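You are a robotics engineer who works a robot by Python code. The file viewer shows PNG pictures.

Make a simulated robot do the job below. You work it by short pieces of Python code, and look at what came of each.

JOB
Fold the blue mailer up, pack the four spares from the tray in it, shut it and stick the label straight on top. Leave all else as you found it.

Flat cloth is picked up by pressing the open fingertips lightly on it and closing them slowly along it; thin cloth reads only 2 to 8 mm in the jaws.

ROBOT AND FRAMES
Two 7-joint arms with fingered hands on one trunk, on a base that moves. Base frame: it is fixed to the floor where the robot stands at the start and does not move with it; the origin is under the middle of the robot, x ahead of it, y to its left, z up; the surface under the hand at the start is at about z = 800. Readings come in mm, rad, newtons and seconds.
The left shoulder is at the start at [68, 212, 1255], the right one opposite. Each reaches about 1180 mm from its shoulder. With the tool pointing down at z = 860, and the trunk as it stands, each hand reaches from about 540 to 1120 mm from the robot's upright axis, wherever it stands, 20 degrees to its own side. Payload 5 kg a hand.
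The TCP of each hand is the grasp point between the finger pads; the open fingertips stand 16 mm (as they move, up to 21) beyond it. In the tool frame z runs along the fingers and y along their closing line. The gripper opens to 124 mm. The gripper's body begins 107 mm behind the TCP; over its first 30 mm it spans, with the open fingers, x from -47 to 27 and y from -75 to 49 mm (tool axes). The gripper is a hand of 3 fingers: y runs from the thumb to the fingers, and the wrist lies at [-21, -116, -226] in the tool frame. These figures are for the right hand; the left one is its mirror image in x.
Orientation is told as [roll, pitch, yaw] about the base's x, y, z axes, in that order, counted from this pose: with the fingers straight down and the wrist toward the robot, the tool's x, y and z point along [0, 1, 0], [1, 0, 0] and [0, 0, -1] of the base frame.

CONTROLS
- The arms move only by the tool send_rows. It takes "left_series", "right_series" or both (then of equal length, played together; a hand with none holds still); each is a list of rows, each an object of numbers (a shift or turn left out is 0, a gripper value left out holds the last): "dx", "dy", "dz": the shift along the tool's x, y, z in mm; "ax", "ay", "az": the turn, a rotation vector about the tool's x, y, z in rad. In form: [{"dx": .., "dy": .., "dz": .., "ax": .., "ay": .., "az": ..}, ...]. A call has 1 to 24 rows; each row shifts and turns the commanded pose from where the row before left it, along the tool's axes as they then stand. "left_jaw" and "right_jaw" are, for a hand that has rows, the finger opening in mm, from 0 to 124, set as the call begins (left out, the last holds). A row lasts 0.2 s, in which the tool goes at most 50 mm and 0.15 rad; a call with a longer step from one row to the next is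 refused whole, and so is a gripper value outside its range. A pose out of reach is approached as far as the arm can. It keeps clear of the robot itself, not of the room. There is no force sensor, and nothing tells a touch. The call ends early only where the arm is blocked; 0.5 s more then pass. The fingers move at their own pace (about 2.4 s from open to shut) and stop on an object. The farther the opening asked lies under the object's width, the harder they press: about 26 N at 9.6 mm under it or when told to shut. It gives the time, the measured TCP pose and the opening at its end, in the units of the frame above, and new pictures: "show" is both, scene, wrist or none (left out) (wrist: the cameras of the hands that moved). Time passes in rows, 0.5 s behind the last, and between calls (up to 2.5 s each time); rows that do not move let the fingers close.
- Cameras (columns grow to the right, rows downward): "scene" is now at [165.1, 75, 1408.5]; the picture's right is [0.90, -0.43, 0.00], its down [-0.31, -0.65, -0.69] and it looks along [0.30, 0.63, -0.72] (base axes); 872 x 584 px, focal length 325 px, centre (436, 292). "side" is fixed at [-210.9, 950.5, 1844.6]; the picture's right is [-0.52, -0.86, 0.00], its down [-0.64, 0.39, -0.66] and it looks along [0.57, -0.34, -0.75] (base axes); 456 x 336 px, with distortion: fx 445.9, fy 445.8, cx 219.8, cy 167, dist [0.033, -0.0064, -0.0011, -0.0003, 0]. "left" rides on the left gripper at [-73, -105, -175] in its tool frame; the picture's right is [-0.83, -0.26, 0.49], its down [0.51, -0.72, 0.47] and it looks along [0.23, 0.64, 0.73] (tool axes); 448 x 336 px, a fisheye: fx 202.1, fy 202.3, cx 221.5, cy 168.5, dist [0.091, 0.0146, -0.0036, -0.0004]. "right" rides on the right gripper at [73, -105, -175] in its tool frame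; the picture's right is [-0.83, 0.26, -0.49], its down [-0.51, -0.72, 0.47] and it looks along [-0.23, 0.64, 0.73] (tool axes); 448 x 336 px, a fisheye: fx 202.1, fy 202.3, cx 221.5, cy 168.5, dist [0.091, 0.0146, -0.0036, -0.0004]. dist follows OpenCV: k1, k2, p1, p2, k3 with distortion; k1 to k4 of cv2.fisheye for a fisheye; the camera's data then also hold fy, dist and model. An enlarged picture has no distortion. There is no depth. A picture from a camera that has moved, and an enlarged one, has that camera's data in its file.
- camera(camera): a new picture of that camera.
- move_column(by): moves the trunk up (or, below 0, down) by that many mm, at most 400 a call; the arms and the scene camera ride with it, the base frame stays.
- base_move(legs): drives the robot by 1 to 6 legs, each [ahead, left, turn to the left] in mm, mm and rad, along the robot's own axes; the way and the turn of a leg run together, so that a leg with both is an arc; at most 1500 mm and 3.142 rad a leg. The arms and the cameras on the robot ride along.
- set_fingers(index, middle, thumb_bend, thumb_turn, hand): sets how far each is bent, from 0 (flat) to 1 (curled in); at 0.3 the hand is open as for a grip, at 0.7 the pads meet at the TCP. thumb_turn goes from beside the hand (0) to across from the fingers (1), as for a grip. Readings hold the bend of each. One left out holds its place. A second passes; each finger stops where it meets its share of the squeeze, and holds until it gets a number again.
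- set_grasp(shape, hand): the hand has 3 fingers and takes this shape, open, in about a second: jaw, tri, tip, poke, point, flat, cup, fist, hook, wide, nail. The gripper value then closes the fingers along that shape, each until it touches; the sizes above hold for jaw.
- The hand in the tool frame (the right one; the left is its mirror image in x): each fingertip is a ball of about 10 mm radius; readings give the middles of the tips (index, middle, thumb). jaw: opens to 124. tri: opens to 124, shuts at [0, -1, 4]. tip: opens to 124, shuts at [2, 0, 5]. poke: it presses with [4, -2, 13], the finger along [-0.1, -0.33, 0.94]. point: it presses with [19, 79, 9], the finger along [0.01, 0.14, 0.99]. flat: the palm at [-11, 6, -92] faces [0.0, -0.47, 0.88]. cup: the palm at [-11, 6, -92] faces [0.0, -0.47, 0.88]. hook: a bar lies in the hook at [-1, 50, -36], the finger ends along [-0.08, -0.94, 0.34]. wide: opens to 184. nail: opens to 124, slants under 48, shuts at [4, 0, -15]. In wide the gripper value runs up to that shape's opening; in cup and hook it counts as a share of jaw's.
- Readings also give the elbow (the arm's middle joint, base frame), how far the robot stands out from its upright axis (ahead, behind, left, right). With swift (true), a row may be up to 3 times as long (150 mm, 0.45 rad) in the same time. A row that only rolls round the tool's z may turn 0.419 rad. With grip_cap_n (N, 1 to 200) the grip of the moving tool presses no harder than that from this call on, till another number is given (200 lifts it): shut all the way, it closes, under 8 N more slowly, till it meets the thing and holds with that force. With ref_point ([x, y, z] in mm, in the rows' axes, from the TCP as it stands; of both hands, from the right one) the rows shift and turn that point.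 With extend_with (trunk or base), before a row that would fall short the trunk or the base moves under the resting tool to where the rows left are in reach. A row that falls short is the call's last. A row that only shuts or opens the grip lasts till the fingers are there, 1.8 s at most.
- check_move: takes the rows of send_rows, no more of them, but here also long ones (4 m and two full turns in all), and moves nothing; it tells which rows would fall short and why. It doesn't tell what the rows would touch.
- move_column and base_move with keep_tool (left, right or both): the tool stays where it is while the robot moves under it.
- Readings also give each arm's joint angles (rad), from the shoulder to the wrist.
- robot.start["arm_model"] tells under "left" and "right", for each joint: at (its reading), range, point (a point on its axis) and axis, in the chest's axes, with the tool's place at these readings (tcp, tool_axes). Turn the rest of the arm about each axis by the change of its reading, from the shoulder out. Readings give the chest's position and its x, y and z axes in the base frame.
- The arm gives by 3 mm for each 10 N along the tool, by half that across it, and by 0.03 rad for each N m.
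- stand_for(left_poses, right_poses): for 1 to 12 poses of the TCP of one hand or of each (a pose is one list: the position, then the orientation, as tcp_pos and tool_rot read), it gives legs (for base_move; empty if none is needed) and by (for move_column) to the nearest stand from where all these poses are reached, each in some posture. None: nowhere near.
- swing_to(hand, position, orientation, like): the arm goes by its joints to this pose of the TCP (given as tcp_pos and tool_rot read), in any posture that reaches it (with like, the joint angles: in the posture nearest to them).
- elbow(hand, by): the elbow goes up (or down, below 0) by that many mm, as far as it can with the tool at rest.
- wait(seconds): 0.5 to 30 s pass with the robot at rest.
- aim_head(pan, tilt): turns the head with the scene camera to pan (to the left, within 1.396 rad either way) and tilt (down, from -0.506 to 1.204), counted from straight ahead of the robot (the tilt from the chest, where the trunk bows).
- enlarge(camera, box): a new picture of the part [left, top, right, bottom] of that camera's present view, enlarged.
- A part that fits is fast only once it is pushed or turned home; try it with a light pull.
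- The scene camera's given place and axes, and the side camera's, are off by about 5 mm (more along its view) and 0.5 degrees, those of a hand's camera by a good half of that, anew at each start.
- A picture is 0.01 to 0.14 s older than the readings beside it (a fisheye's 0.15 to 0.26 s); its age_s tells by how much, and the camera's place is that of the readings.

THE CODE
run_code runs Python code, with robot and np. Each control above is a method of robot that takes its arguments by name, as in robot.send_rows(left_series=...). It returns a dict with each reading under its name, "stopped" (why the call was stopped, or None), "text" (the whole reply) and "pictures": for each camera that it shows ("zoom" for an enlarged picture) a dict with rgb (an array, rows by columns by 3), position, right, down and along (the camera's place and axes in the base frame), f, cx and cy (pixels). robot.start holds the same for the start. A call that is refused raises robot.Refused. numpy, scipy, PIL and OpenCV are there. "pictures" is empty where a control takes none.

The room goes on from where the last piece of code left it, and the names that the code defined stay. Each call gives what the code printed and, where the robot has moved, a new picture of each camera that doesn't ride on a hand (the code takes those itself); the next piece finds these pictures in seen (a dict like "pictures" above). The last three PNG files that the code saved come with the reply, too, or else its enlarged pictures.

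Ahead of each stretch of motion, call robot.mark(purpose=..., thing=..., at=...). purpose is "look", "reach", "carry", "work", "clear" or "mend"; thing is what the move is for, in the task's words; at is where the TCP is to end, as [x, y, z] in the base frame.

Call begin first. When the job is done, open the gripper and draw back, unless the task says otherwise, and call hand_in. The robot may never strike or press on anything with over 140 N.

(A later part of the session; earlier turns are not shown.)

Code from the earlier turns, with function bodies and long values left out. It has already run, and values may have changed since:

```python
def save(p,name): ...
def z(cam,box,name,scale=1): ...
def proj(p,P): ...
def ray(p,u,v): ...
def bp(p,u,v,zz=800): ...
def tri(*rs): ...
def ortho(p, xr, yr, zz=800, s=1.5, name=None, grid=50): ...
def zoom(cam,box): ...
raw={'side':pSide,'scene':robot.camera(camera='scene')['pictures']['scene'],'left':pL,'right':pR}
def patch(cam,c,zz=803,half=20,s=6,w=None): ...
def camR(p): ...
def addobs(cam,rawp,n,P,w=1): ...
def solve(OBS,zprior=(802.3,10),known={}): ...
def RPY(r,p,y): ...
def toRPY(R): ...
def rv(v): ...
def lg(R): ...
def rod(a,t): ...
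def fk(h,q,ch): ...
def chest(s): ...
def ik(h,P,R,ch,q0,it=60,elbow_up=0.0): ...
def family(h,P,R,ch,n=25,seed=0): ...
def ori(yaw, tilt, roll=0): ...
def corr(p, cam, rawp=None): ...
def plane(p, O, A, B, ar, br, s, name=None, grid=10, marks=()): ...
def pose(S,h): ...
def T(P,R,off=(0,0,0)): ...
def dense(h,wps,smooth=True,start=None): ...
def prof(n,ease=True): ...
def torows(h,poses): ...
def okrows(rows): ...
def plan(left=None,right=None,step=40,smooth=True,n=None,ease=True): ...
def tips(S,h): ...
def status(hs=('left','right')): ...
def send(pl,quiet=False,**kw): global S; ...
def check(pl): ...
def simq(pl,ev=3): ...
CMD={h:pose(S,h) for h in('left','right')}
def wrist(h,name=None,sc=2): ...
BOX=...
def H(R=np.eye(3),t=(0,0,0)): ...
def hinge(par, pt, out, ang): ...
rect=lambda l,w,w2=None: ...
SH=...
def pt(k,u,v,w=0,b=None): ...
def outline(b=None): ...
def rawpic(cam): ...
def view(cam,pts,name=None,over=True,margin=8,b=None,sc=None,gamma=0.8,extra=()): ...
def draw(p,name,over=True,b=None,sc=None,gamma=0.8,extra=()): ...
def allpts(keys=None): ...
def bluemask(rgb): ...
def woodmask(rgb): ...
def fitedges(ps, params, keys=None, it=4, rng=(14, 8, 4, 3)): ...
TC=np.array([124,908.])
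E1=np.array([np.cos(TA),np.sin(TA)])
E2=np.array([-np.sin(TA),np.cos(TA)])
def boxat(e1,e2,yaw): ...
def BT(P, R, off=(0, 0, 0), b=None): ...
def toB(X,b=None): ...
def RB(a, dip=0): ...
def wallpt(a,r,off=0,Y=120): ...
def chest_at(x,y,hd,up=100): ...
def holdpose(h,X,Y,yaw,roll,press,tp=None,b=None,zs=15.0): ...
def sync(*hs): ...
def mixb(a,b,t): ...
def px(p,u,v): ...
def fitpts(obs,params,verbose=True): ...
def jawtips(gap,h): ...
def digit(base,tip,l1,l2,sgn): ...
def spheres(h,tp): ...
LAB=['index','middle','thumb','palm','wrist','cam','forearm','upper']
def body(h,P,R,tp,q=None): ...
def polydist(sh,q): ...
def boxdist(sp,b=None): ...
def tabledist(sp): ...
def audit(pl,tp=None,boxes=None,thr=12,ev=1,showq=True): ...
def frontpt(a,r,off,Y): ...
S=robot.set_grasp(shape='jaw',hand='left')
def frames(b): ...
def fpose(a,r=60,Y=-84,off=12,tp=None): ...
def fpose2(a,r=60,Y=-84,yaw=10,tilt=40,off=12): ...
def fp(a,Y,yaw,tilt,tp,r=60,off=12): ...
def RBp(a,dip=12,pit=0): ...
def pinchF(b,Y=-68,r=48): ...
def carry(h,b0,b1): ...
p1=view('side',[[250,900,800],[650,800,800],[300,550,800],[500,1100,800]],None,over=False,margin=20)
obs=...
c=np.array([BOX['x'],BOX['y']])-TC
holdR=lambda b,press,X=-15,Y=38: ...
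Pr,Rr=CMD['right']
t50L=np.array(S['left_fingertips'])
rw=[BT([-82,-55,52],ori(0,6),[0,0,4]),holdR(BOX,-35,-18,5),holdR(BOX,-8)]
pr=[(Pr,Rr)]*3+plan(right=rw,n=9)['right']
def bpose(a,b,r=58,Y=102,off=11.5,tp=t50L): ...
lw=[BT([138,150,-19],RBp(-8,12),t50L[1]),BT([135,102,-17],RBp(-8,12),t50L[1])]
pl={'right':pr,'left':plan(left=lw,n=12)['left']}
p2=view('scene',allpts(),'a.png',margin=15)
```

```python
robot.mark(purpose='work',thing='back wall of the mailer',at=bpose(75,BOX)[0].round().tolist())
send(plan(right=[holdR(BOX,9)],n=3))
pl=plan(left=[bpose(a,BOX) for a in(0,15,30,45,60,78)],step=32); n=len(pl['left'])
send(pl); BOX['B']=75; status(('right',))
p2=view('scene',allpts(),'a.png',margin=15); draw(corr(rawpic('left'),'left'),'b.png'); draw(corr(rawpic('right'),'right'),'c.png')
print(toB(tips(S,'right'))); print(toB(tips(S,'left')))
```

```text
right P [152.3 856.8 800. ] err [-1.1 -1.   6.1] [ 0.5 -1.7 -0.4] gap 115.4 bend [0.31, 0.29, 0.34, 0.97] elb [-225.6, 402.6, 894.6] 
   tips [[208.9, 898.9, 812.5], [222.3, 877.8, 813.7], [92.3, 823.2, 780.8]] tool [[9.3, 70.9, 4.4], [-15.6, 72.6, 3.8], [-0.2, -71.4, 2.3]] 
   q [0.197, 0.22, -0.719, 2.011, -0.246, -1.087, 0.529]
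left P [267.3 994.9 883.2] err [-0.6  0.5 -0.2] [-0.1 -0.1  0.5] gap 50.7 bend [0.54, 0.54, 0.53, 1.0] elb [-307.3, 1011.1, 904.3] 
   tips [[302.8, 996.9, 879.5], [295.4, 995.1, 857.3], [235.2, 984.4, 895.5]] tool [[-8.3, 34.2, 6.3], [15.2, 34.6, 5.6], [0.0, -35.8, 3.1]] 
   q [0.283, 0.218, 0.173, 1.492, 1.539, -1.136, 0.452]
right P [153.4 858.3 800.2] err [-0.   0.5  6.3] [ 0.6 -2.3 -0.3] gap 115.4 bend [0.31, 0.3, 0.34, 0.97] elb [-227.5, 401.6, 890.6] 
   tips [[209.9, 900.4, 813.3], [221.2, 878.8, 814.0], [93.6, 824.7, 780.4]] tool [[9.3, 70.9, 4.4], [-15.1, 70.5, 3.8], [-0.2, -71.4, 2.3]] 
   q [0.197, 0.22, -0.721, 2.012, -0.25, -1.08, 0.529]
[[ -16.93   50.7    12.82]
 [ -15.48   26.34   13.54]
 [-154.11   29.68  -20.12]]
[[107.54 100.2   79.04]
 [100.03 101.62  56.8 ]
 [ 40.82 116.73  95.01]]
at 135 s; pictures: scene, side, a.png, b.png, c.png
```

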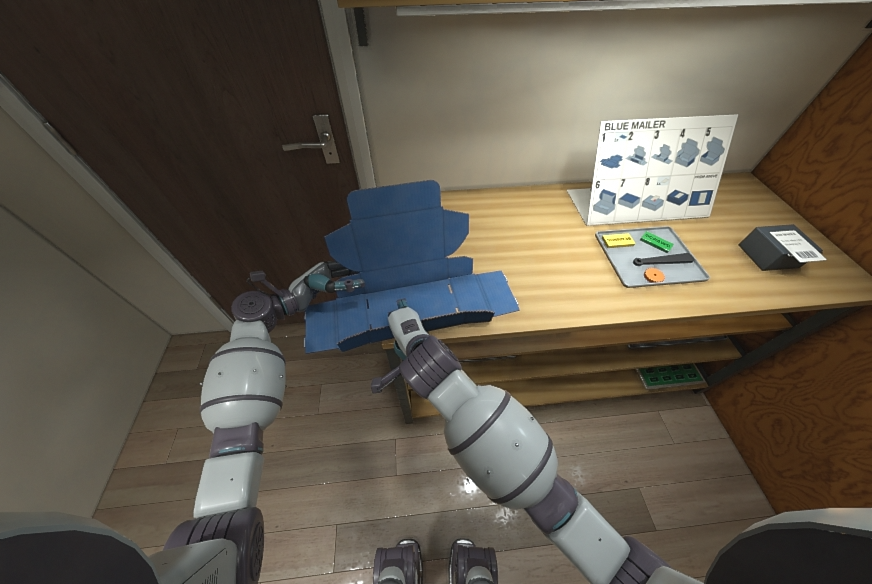

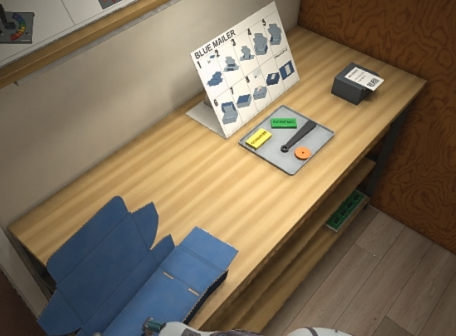

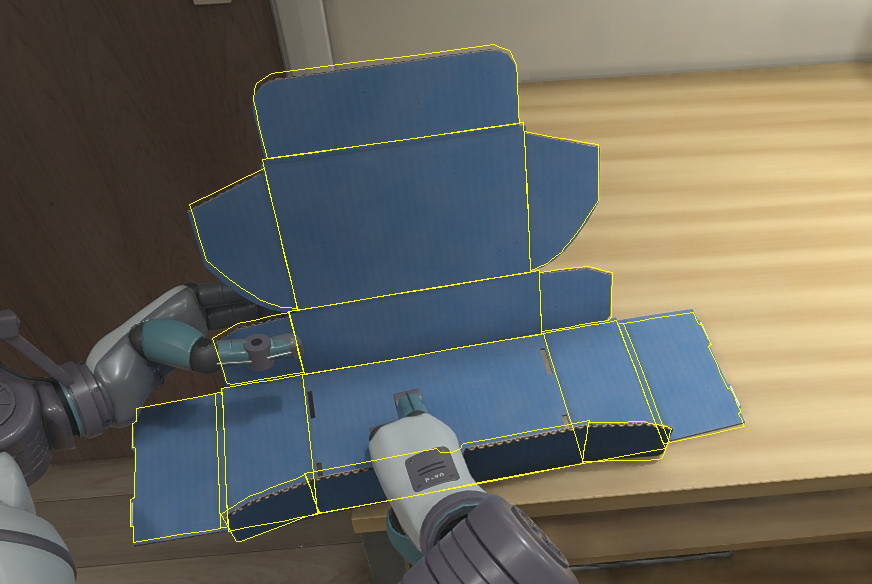

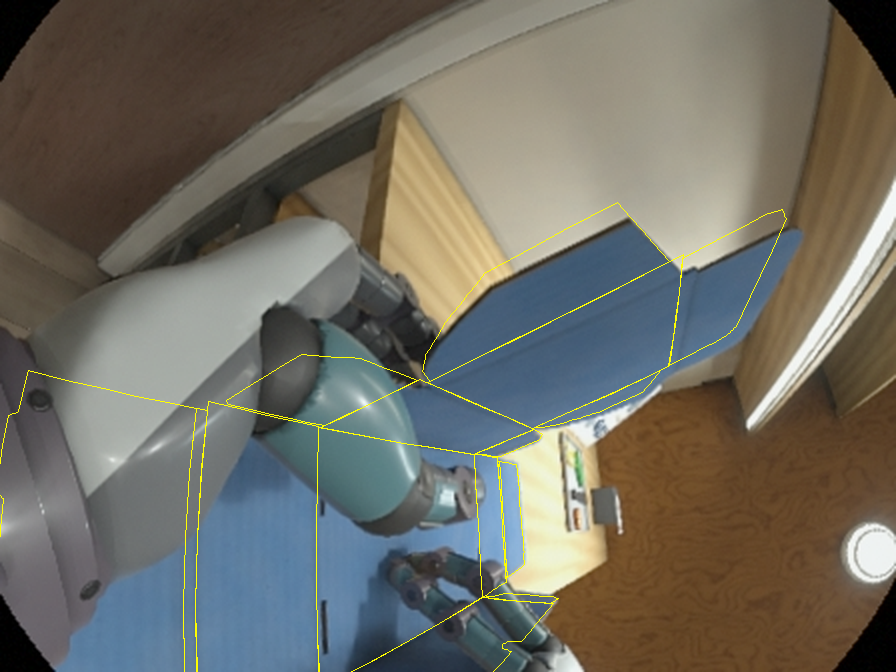

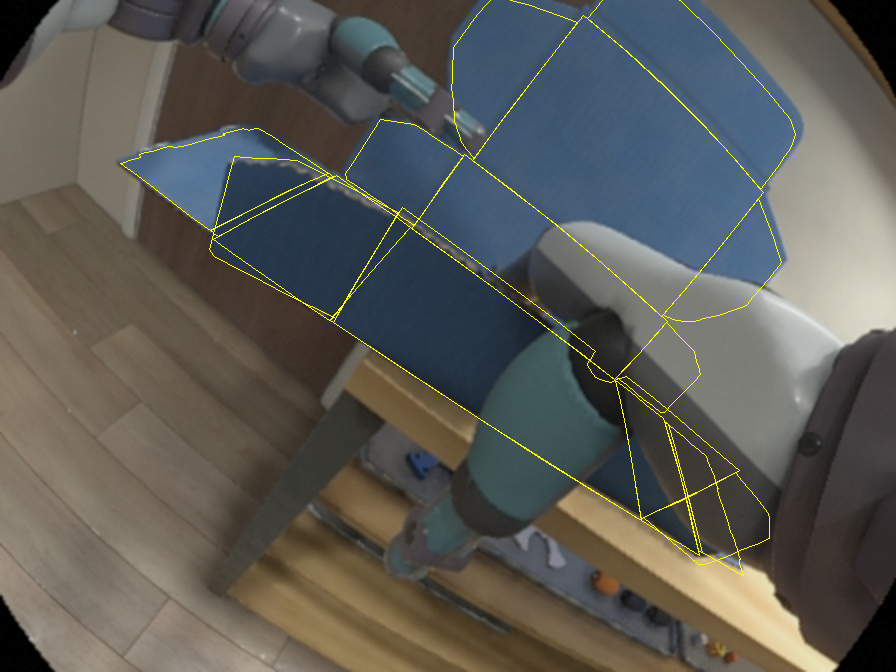

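```python
robot.mark(purpose='work',thing='back wall of the mailer',at=bpose(138,BOX)[0].round().tolist())
pl=plan(left=[bpose(a,BOX) for a in(90,100,113,126,138)],step=16); n=len(pl['left'])
send(pl); BOX['B']=137; status(('right',))
p2=view('scene',allpts(),'a.png',margin=15); draw(corr(rawpic('left'),'left'),'b.png'); draw(corr(rawpic('right'),'right'),'c.png')
print(toB(tips(S,'right'))); print(toB(tips(S,'left')))
```

```text
left P [207.5 965.4 866.6] err [ 0.  -0.5  0.8] [-0.1 -0.4  0.4] gap 50.8 bend [0.54, 0.54, 0.53, 1.0] elb [-365.0, 999.8, 897.0] 
   tips [[241.6, 967.1, 875.1], [242.2, 969.6, 851.1], [173.2, 954.6, 865.8]] tool [[-8.9, 33.7, 4.6], [15.2, 34.6, 5.6], [0.0, -35.8, 3.1]] 
   q [0.148, 0.216, 0.164, 1.599, 1.653, -1.07, -0.002]
right P [151.6 857.9 798.3] err [-1.8  0.1  4.4] [ 0.7 -2.1 -0.2] gap 115.0 bend [0.31, 0.3, 0.34, 0.97] elb [-224.1, 401.4, 892.9] 
   tips [[208.0, 900.1, 811.3], [222.2, 878.4, 811.3], [91.8, 824.1, 778.6]] tool [[9.3, 70.9, 4.4], [-16.6, 72.6, 5.0], [-0.2, -71.4, 2.3]] 
   q [0.197, 0.222, -0.721, 2.011, -0.246, -1.08, 0.527]
[[ -18.74   51.23   10.8 ]
 [ -14.79   25.57   10.83]
 [-155.94   29.93  -21.89]]
[[ 39.46  98.35  74.64]
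 [ 41.08 100.43  50.65]
 [-27.93 115.17  65.27]]
at 141 s; pictures: scene, side, a.png, b.png, c.png
```

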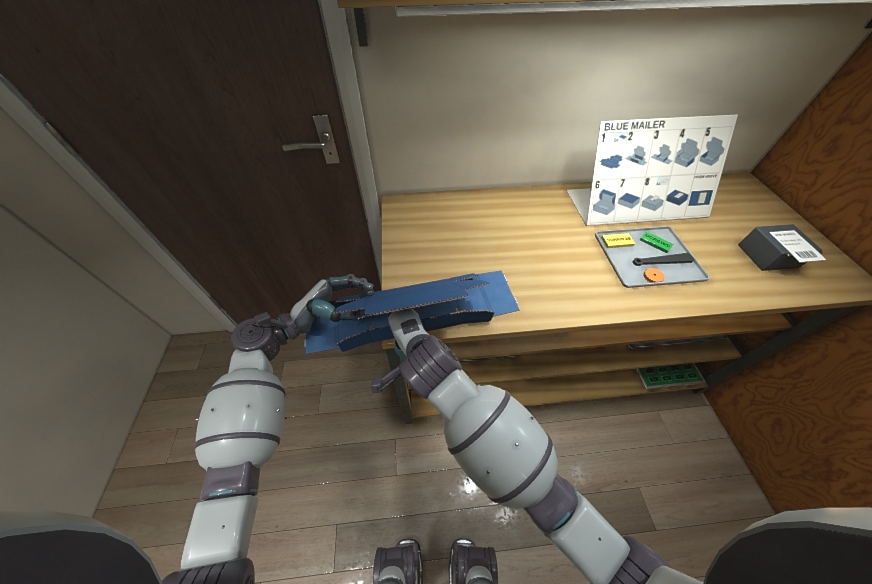

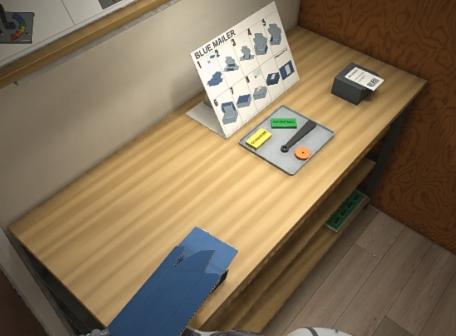

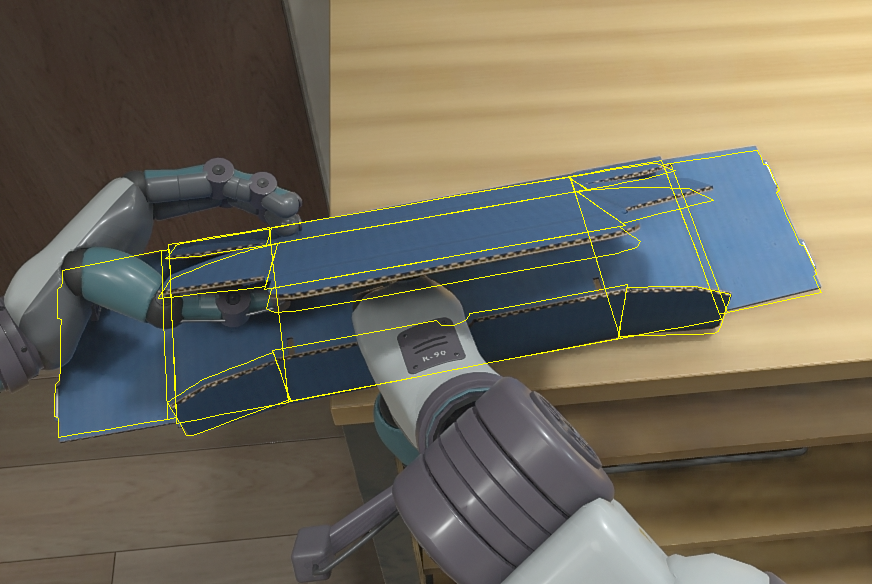

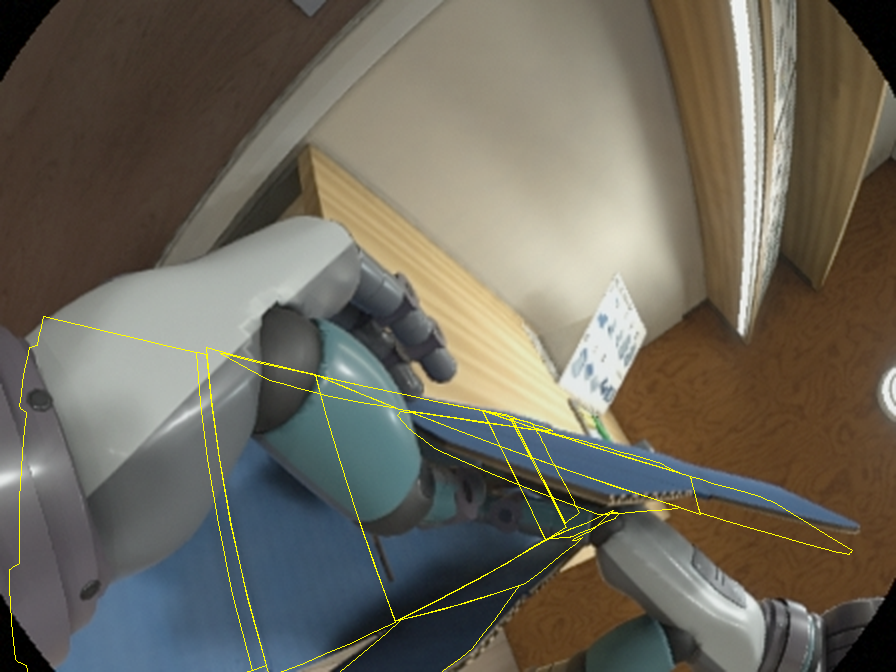

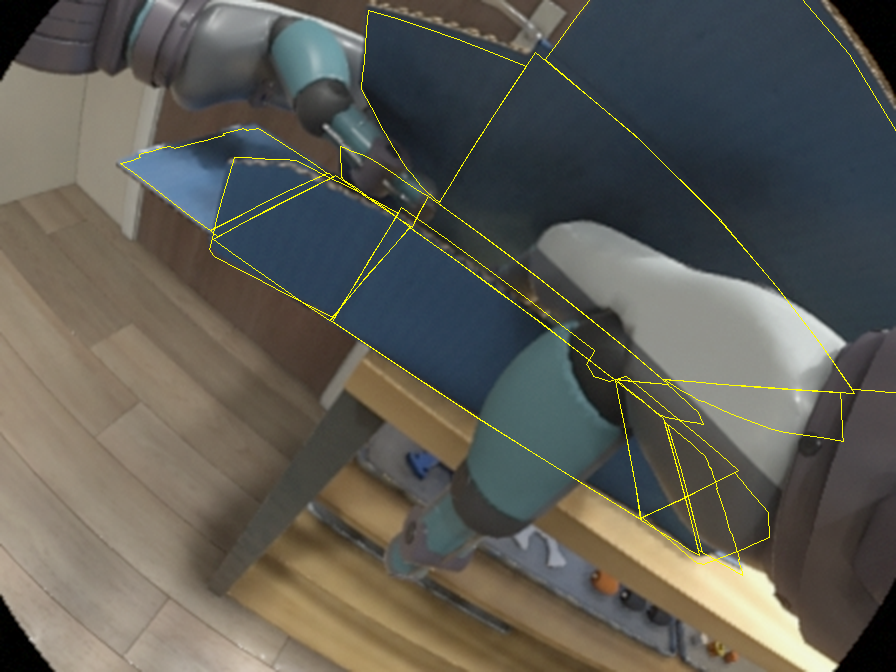

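```python
pl=plan(left=[bpose(143.5,BOX)],n=2); pl['left']+=[pl['left'][-1]]*3
send(pl)
draw(corr(rawpic('left'),'left'),'c.png',b=dict(BOX,B=141))
def bpose2(a,b,r=58,Y=102,off=11.5,tp=t50L): return BT(wallpt(a,r,off,Y),RBp(92,12,8),tp[1],b)
robot.mark(purpose='clear',thing='back wall of the mailer',at=bpose2(72,BOX)[0].round().tolist())
send(plan(left=[bpose2(a,BOX) for a in(125,105,88,72)],step=14)); BOX['B']=84
p2=view('scene',allpts(),'a.png',margin=15); p3=corr(rawpic('left'),'left'); draw(p3,'b.png')
```

```text
left P [203.5 963.7 866.7] err [ 0.  -0.4  4.5] [-0.3 -0.7  0.2] gap 51.7 bend [0.54, 0.53, 0.53, 1.0] elb [-370.2, 995.2, 897.9] 
   tips [[237.5, 965.3, 875.4], [239.4, 969.8, 852.4], [169.2, 953.0, 865.7]] tool [[-8.9, 33.7, 4.6], [14.5, 36.1, 3.8], [0.0, -35.8, 3.1]] 
   q [0.141, 0.211, 0.168, 1.599, 1.66, -1.072, -0.016]
left P [265.7 993.4 868.9] err [-0.3  1.  -1.2] [-0.4 -0.   0.1] gap 50.0 bend [0.54, 0.54, 0.54, 1.0] elb [-302.8, 1016.6, 909.8] 
   tips [[299.8, 994.9, 877.2], [300.1, 997.9, 852.7], [231.4, 982.8, 868.3]] tool [[-8.9, 33.7, 4.6], [15.8, 34.5, 5.1], [0.0, -35.8, 3.1]] 
   q [0.29, 0.234, 0.143, 1.442, 1.656, -1.089, -0.01]
at 149 s; pictures: scene, side, c.png, a.png, b.png
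```

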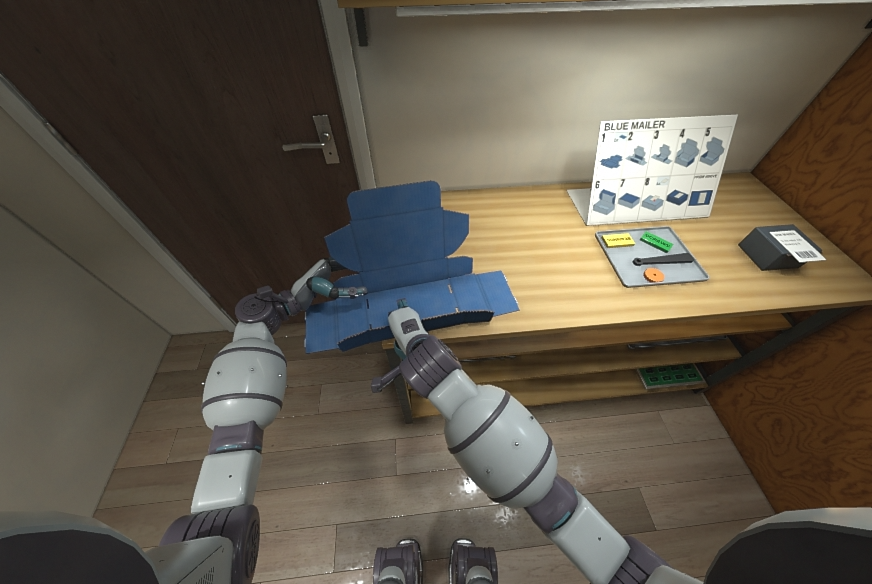

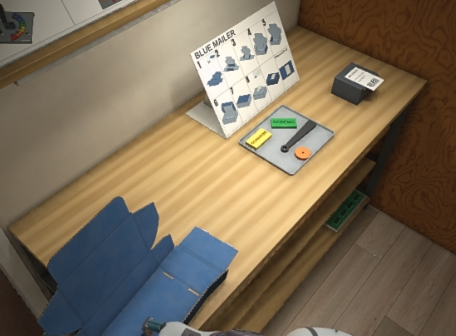

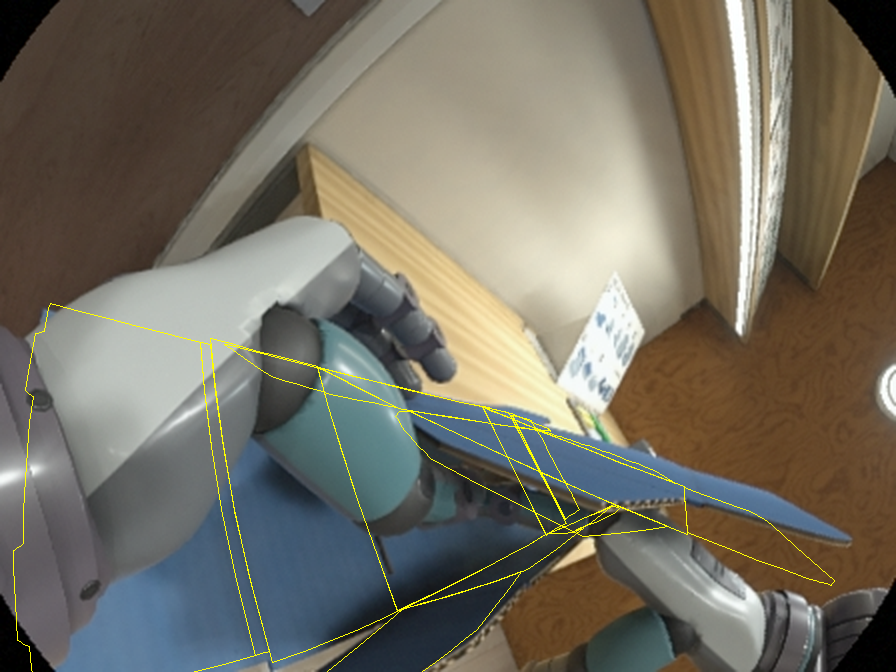

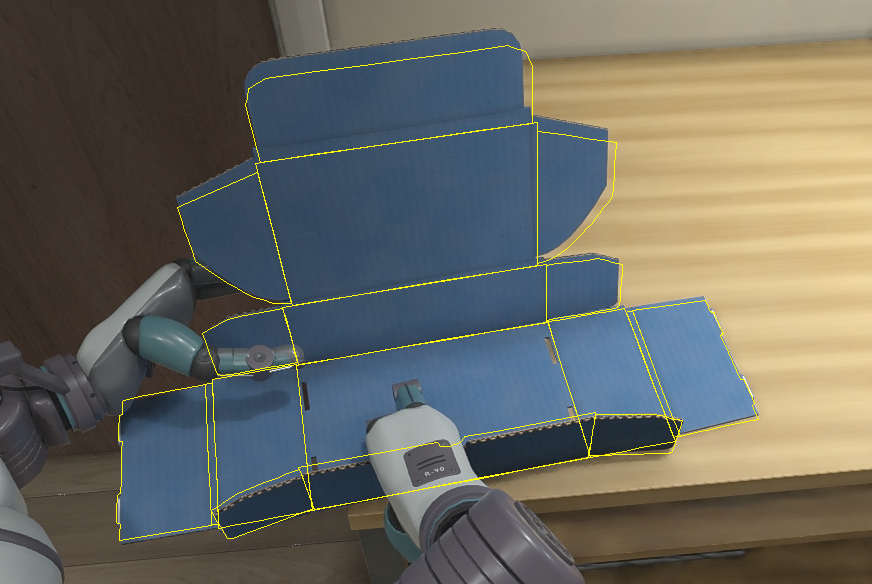

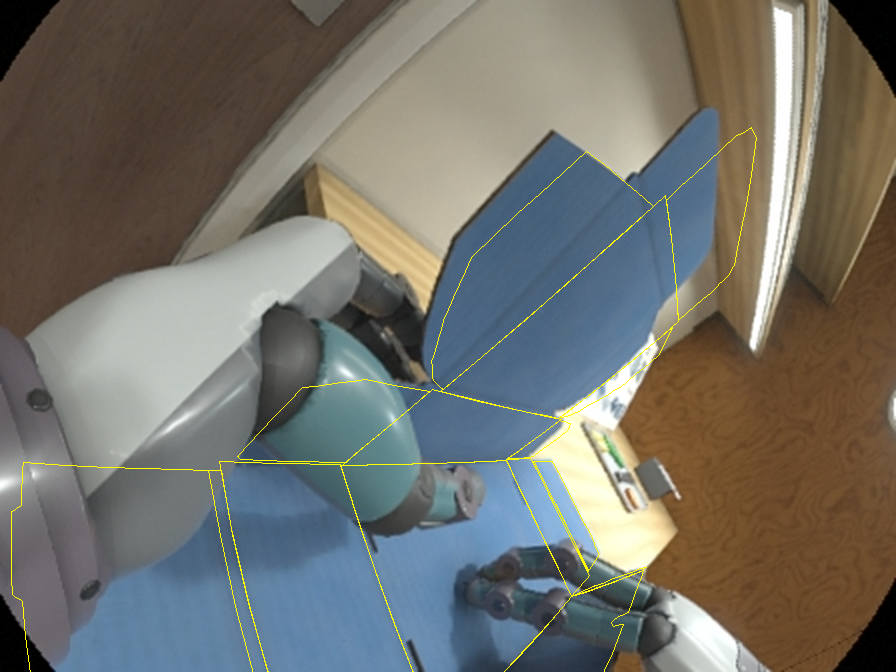

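```python
obs=[(p2,(608,129),'dR',(66,120)),(p2,(705,297),'iR',(73.5,71)),(p2,(756,415),'iR',(73.5,-71)),(p2,(177,196),'dL',(66,-120)),(p2,(529,107),'lid',(150,-110)),(p2,(120,541),'iL',(73.5,71)),(p2,(123,401),'iL',(73.5,-71)),(p2,(308,410),'floor',(26,114.7)),(p2,(305,382),'floor',(57,114.7)),(p2,(212,515),'eFL',(72.3,59)),(p2,(682,422),'eFR',(72.3,-59)),(p2,(618,260),'eBR',(72.3,59)),(p2,(203,334),'eBL',(72.3,-59)),(p3,(552,131),'dL',(66,-120)),(p3,(633,175),'lid',(150,110)),(p3,(437,385),'B',(74.5,112)),(p2,(590,416),'F',(76,118))]
fitpts(obs,['x','y','yaw','F','B','lid','eFL','eFR','eBR','eBL'])
sl=body('left',*pose(S,'left'),S['left_fingertips']); print({k:(round(d,1),l) for k,(d,l) in boxdist(sl).items() if d<30})
draw(p2,'a.png'); draw(p3,'b.png')
```

```text
{'x': 247.2, 'y': 862.09, 'yaw': 24.76, 'F': 84.53, 'B': 81.81, 'lid': -4.73, 'eFL': -11.56, 'eFR': -10.56, 'eBR': -2.16, 'eBL': 1.96} res [1.1 1.9 1.6 0.5 1.1 0.1 0.7 1.7 1.7 0.3 0.5 1.5 1.1 0.9 1.6 1.3 5.2]
{'B': (np.float64(4.7), 'index'), 'eBL': (np.float64(13.7), 'index'), 'iL': (np.float64(28.6), 'wrist'), 'lid': (np.float64(3.9), 'index'), 'dL': (np.float64(7.7), 'index')}
at 149 s; pictures: a.png, b.png
```

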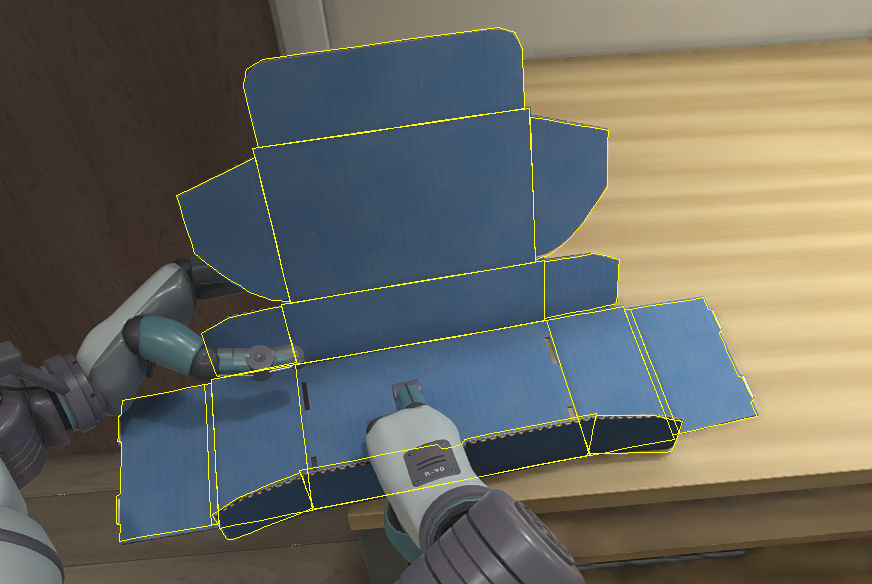

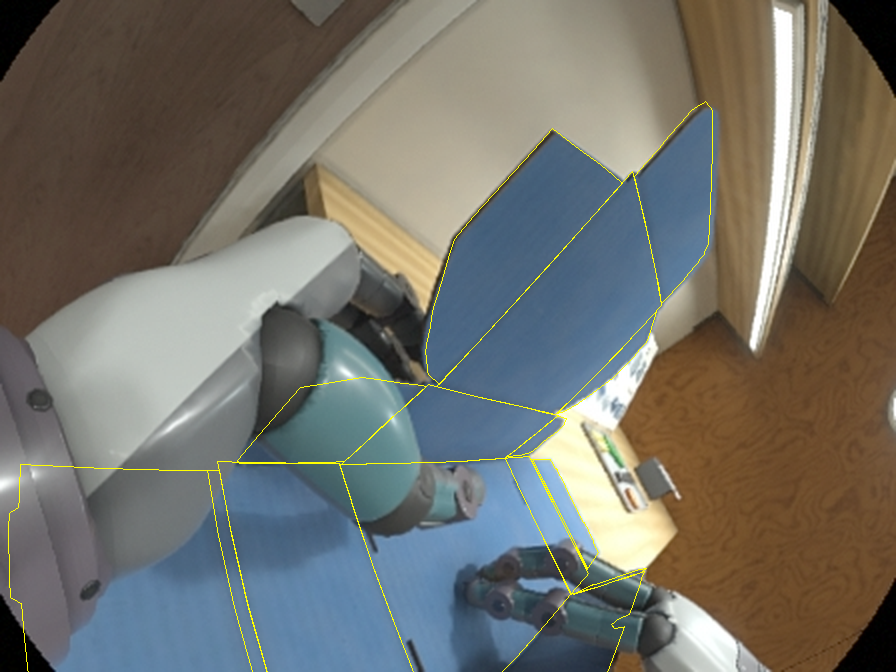

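```python
def Hori(s,pit=12,yaw=0):
    zt=np.array([0,-s,0.]); y=np.array([1,0,0.]); R=np.stack([np.cross(y,zt),y,zt],1)
    return rv([0,0,-np.radians(yaw)*s])@rv([np.radians(pit)*s,0,0])@R
def fing(gap,h): t=jawtips(gap,h); return (t[0]+t[1])/2
def ears_sim(h,poses,gaps,b,keys,rest):
    b=dict(b); log=[]
    for i,((P,R),g) in enumerate(zip(poses,gaps)):
        sp=body(h,P,R,jawtips(g,h))
        for k in keys:
            def pen(a):
                M=frames(dict(b,**{k:a}))[k]; l=(sp[:,:3]-M[:3,3])@M[:3,:3]; d=np.hypot(polydist(SH[k],l[:,:2]),l[:,2])-sp[:,3]-1.2; j=d.argmin(); return d[j],LAB[int(sp[j,4])],l[j]
            a=b[k]
            if pen(a)[0]>0:
                while a>rest[k] and pen(a-1)[0]>0: a-=1
            while pen(a)[0]<=0 and a<170: a+=1
            b[k]=a; d,l,lc=pen(a); log.append('%s %.0f (%s d%.0f u%.0f w%.0f)'%(k,a,l,d,lc[0],lc[2]))
        o=['%s %.0f %s'%(k,d,l) for k,(d,l) in boxdist(sp,b).items() if d<7 and k not in keys]
        d,l=tabledist(sp)
        print(i,'g%.0f'%g,'; '.join(log[-len(keys):]),o,('table %.0f %s'%(d,l) if d<15 else ''))
    return b
def ramp(g0,g1,n,rate=10.3): return [g0+np.sign(g1-g0)*min(abs(g1-g0),rate*(i+1)) for i in range(n)]
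s=1; h='left'
w1=[BT([108,140,50],Hori(s,12,6),fing(85,h)),BT([100,174,38],Hori(s,12,20),fing(124,h))]
a1=plan(left=w1,n=9)['left']
w2=[BT([62,170,38],Hori(s,12,27),fing(124,h)),BT([36,148,38],Hori(s,12,28),fing(124,h)),BT([27,136,38],Hori(s,12,14),fing(124,h))]
def planfrom(h,start,wps,**k):
    old=CMD[h]; CMD[h]=start
    try: return plan(**{h:wps},**k)[h]
    finally: CMD[h]=old
a2=planfrom(h,a1[-1],w2,n=9)
w3=[BT([-22,160,42],Hori(s,12,14),[0,0,4]),BT([-2,158,42],Hori(s,12,6),[0,0,4]),BT([2,146,42],Hori(s,12,0),[0,0,4])]
a3=planfrom(h,a2[-1],w3,n=8,ease=False)
a4=planfrom(h,a3[-1],[BT([2,86,42],Hori(s,12,0),[0,0,4])],n=6)
gaps=ramp(50,124,9)+[124]*9+ramp(124,42,14)
ears_sim(h,a1+a2+a3+a4,gaps,BOX,['eBL','eFL'],{'eBL':2,'eFL':-11});
audit({'left':a1+a2+a3+a4},thr=-100,ev=100)
```

```text
0 g60 eBL 2 (index d14 u-16 w-19); eFL -12 (thumb d99 u-19 w110) [] 
1 g71 eBL 2 (index d10 u-4 w-21); eFL -12 (thumb d90 u-6 w102) [] 
2 g81 eBL 2 (index d11 u11 w-22); eFL -12 (thumb d82 u9 w94) [] 
3 g91 eBL 2 (index d12 u23 w-23); eFL -12 (thumb d74 u25 w86) [] 
4 g102 eBL 2 (index d12 u32 w-23); eFL -12 (thumb d67 u43 w79) [] 
5 g112 eBL 2 (index d11 u40 w-22); eFL -12 (thumb d61 u62 w73) [] 
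6 g122 eBL 2 (index d9 u68 w-22); eFL -12 (thumb d55 u80 w67) [] 
7 g124 eBL 2 (index d7 u73 w-19); eFL -12 (thumb d56 u91 w66) [] 
8 g124 eBL 2 (index d6 u64 w-17); eFL -12 (thumb d57 u95 w66) [] 
9 g124 eBL 6 (index d1 u54 w-12); eFL -12 (thumb d54 u101 w59) [] 
10 g124 eBL 24 (index d1 u53 w-12); eFL -12 (thumb d47 u109 w47) [] 
11 g124 eBL 44 (index d1 u54 w-12); eFL -12 (thumb d39 u112 w32) [] 
12 g124 eBL 67 (index d0 u54 w-11); eFL -12 (thumb d20 u102 w13) [] 
13 g124 eBL 78 (index d1 u55 w-12); eFL -12 (thumb d5 u90 w2) [] 
14 g124 eBL 83 (index d0 u56 w-11); eFL -8 (thumb d0 u84 w-5) [] 
15 g124 eBL 87 (index d1 u57 w-12); eFL -4 (thumb d0 u81 w-10) [] 
16 g124 eBL 87 (index d1 u58 w-12); eFL -4 (thumb d0 u84 w-7) [] 
17 g124 eBL 86 (index d0 u58 w-11); eFL -3 (thumb d0 u82 w-10) [] 
18 g114 eBL 79 (index d0 u52 w-12); eFL 7 (thumb d0 u74 w-13) [] 
19 g103 eBL 74 (index d0 u50 w-11); eFL 15 (thumb d1 u76 w-13) [] 
20 g93 eBL 70 (index d1 u49 w-12); eFL 25 (thumb d1 u53 w-13) [] 
21 g83 eBL 66 (index d0 u50 w-11); eFL 36 (thumb d0 u53 w-12) [] 
22 g72 eBL 65 (index d1 u51 w-12); eFL 46 (thumb d0 u55 w-12) [] 
23 g62 eBL 65 (index d0 u52 w-11); eFL 55 (thumb d0 u56 w-13) [] 
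24 g52 eBL 69 (index d0 u54 w-11); eFL 64 (thumb d0 u57 w-13) [] 
25 g42 eBL 75 (index d0 u55 w-11); eFL 73 (thumb d1 u57 w-13) [] 
26 g42 eBL 82 (index d0 u53 w-11); eFL 79 (thumb d0 u54 w-12) [] 
27 g42 eBL 96 (index d1 u49 w-12); eFL 92 (thumb d0 u51 w-12) [] 
28 g42 eBL 109 (index d0 u49 w-11); eFL 106 (thumb d0 u50 w-13) [] 
29 g42 eBL 122 (index d1 u52 w-12); eFL 119 (thumb d1 u51 w-13) [] 
30 g42 eBL 132 (index d1 u57 w-12); eFL 129 (thumb d0 u56 w-12) [] 
31 g42 eBL 136 (index d1 u60 w-12); eFL 133 (thumb d0 u59 w-12) [] 
31 hands 13 thumb/index
left q end [ 0.05  0.12  0.16  1.72  1.46 -0.85  0.07] min margin 0.52 j 2 elb [-403.  946.  890.]
at 149 s; pictures: none, as the robot has not moved
```

```python
w2=[BT([62,170,38],Hori(s,12,28),fing(124,h)),BT([35,148,38],Hori(s,12,34),fing(124,h)),BT([23,137,38],Hori(s,12,25),fing(124,h)),BT([26,136,38],Hori(s,12,12),fing(124,h))]
a2=planfrom(h,a1[-1],w2,n=10)
w3=[BT([-25,157,42],Hori(s,12,12),[0,0,4]),BT([-4,157,42],Hori(s,12,6),[0,0,4]),BT([1,146,42],Hori(s,12,0),[0,0,4])]
a3=planfrom(h,a2[-1],w3,n=8,ease=False)
a4=planfrom(h,a3[-1],[BT([1,86,42],Hori(s,12,0),[0,0,4])],n=6)
ears_sim(h,a2+a3,[124]*len(a2)+ramp(124,42,8),BOX,['eBL','eFL'],{'eBL':2,'eFL':-11});
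```

```text
0 g124 eBL 6 (index d1 u54 w-12); eFL -12 (thumb d54 u101 w60) [] 
1 g124 eBL 24 (index d0 u53 w-12); eFL -12 (thumb d49 u111 w48) [] 
2 g124 eBL 46 (index d0 u53 w-12); eFL -12 (thumb d43 u115 w34) [] 
3 g124 eBL 73 (index d1 u56 w-12); eFL -12 (thumb d30 u110 w19) [] 
4 g124 eBL 81 (index d1 u60 w-12); eFL -12 (thumb d12 u97 w2) [] 
5 g124 eBL 85 (index d0 u63 w-11); eFL -12 (thumb d4 u85 w-9) [] 
6 g124 eBL 87 (index d0 u62 w-11); eFL -11 (thumb d0 u81 w-9) [] 
7 g124 eBL 88 (index d1 u61 w-12); eFL -7 (thumb d1 u78 w-13) [] 
8 g124 eBL 87 (index d0 u60 w-12); eFL -4 (thumb d1 u80 w-12) [] 
9 g124 eBL 86 (index d0 u59 w-11); eFL -3 (thumb d1 u77 w-13) [] 
10 g114 eBL 81 (index d1 u55 w-12); eFL 6 (thumb d0 u79 w-12) [] 
11 g103 eBL 76 (index d0 u53 w-11); eFL 12 (thumb d0 u71 w-13) [] 
12 g93 eBL 71 (index d0 u51 w-11); eFL 23 (thumb d0 u49 w-12) [] 
13 g83 eBL 67 (index d0 u50 w-11); eFL 37 (thumb d1 u50 w-13) [] 
14 g72 eBL 66 (index d1 u51 w-12); eFL 48 (thumb d1 u52 w-13) [] 
15 g62 eBL 67 (index d0 u52 w-12); eFL 57 (thumb d1 u54 w-13) [] 
16 g52 eBL 71 (index d1 u54 w-12); eFL 65 (thumb d1 u56 w-13) [] 
17 g42 eBL 76 (index d1 u56 w-12); eFL 72 (thumb d0 u56 w-12) []
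at 149 s; pictures: none, as the robot has not moved
```

```python
Pr,Rr=CMD['right']
hr=[(Pr+[0,0,9],Rr),(Pr+[0,0,19],Rr)]+planfrom('right',(Pr+[0,0,19],Rr),[holdR(BOX,-11,-12,-25),holdR(BOX,-6,-12,-38)],n=5,ease=False)+[holdR(BOX,1,-12,-38),holdR(BOX,8,-12,-38)]
robot.mark(purpose='reach',thing='left ears of the mailer',at=a1[-1][0].round().tolist())
send({'left':a1,'right':hr},left_jaw=124)
robot.mark(purpose='work',thing='left ears of the mailer',at=a2[-1][0].round().tolist())
send({'left':a2}); BOX.update(eBL=86,eFL=-3)
p2=view('scene',allpts(),'a.png',margin=15); p3=corr(rawpic('left'),'left'); draw(p3,'b.png'); draw(corr(rawpic('right'),'right'),'c.png')
```

```text
left P [ 192.  1059.   842.6] err [-1.  -1.  -0.7] [-0.3  0.   0.1] gap 120.1 bend [0.3, 0.3, 0.1, 0.97] elb [-329.9, 1072.6, 927.2] 
   tips [[264.2, 1060.0, 850.7], [264.0, 1063.1, 827.4], [119.7, 1051.2, 841.8]] tool [[-9.0, 72.0, 3.4], [14.4, 72.1, 5.0], [0.5, -72.7, 1.8]] 
   q [0.253, 0.358, 0.187, 1.372, 1.749, -1.276, -0.126]
right P [187.1 789.3 798.8] err [-1.9 -1.   3.9] [ 0.5 -1.6 -0.4] gap 115.0 bend [0.31, 0.29, 0.34, 0.97] elb [-207.5, 341.0, 909.5] 
   tips [[243.5, 831.8, 811.2], [257.4, 810.9, 812.4], [127.3, 755.3, 779.7]] tool [[9.3, 70.9, 4.4], [-15.7, 73.0, 3.8], [-0.2, -71.4, 2.3]] 
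   q [0.201, 0.346, -0.637, 2.039, -0.098, -1.037, 0.492]
left P [141.5 985.2 842.3] err [-1.2  0.7 -1. ] [-0.3 -0.  -0. ] gap 122.8 bend [0.3, 0.3, 0.27, 0.97] elb [-422.3, 1003.2, 904.6] 
   tips [[211.1, 994.8, 849.8], [212.2, 999.2, 827.1], [69.5, 967.1, 842.2]] tool [[-8.6, 70.0, 4.3], [14.4, 72.1, 5.0], [-0.2, -74.2, 1.8]] 
   q [0.026, 0.248, 0.216, 1.67, 1.662, -1.094, -0.04]
at 158 s; pictures: scene, side, a.png, b.png, c.png
```

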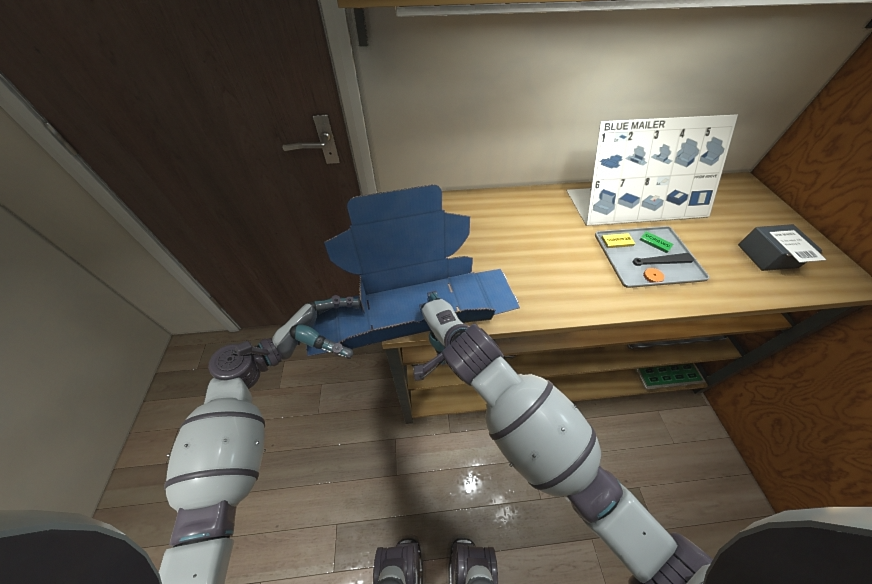

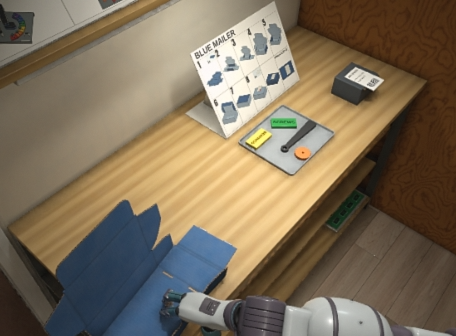

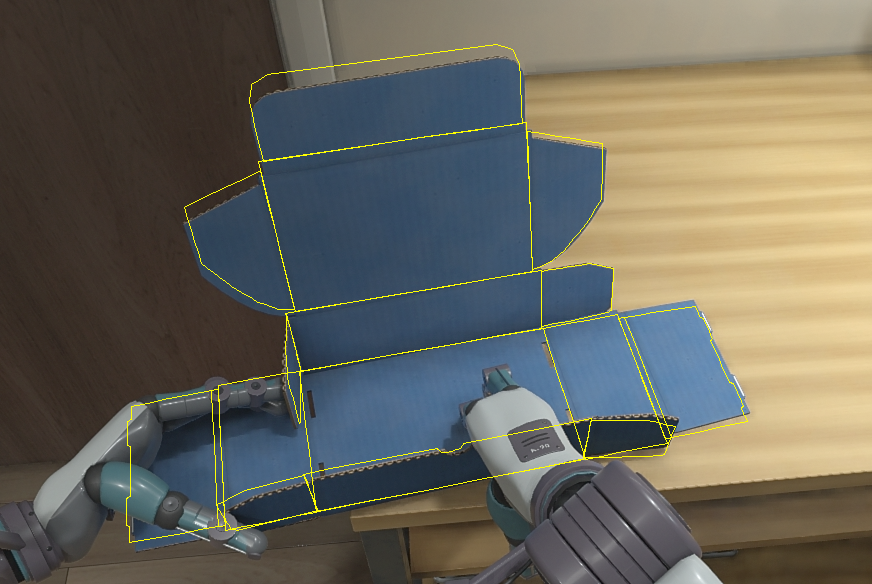

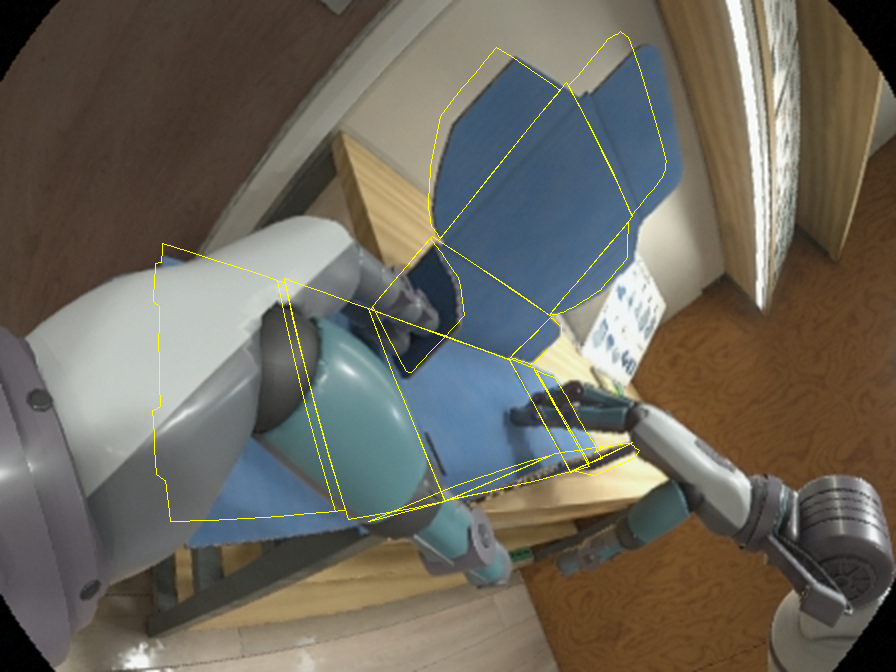

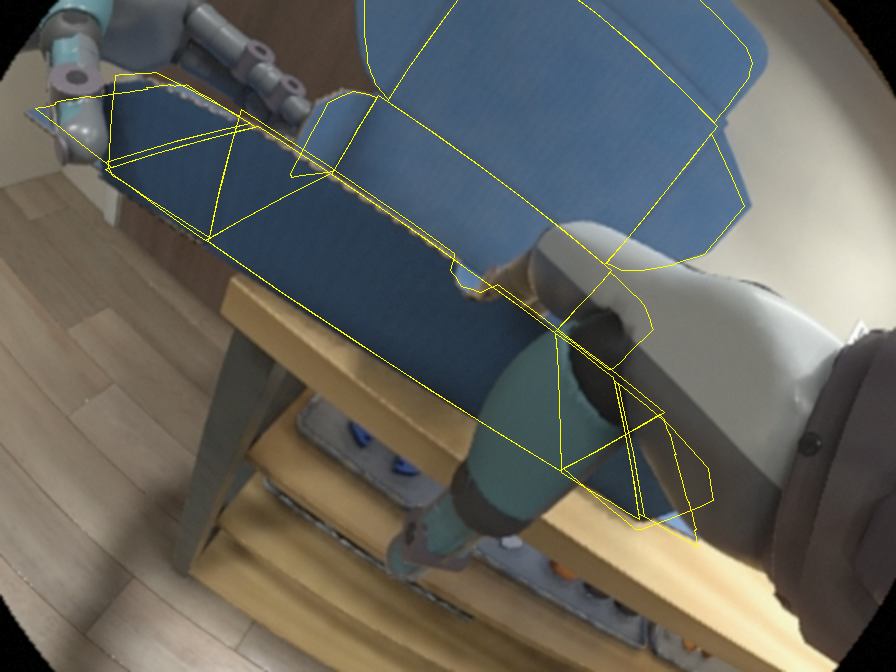

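```python
BOX.update(yaw=25.9,x=247.3,y=861.5)
w3=[BT([-25,157,42],Hori(s,12,12),[0,0,4]),BT([-4,157,42],Hori(s,12,6),[0,0,4]),BT([1,146,42],Hori(s,12,0),[0,0,4])]
a3=plan(left=w3,n=8,ease=False)['left']
a4=planfrom(h,a3[-1],[BT([1,85,42],Hori(s,12,0),[0,0,4])],n=7)
robot.mark(purpose='work',thing='left ears of the mailer',at=a4[-1][0].round().tolist())
send({'left':a3+a4},left_jaw=42); BOX.update(eBL=135,eFL=135)
p2=view('scene',allpts(['floor','F','B','SL','eFL','eBL']),'a.png',margin=15); p3=corr(rawpic('left'),'left'); draw(p3,'b.png'); draw(corr(rawpic('right'),'right'),'c.png')
print(toB(tips(S,'left')))
```

```text
left P [208.8 943.2 844.3] err [-0.6  1.3  1. ] [-0.3  0.3  0.3] gap 39.5 bend [0.64, 0.61, 0.55, 1.0] elb [-420.1, 979.0, 898.5] 
   tips [[229.5, 948.5, 851.7], [232.0, 953.1, 829.2], [183.6, 927.2, 844.3]] tool [[-8.3, 20.9, 2.7], [14.3, 25.3, 4.4], [-0.5, -29.7, 3.2]] 
   q [0.024, 0.209, 0.07, 1.733, 1.515, -0.723, 0.098]
[[ 22.03  86.07  51.22]
 [ 26.26  89.07  28.72]
 [-28.63  86.93  43.84]]
at 165 s; pictures: scene, side, a.png, b.png, c.png
```

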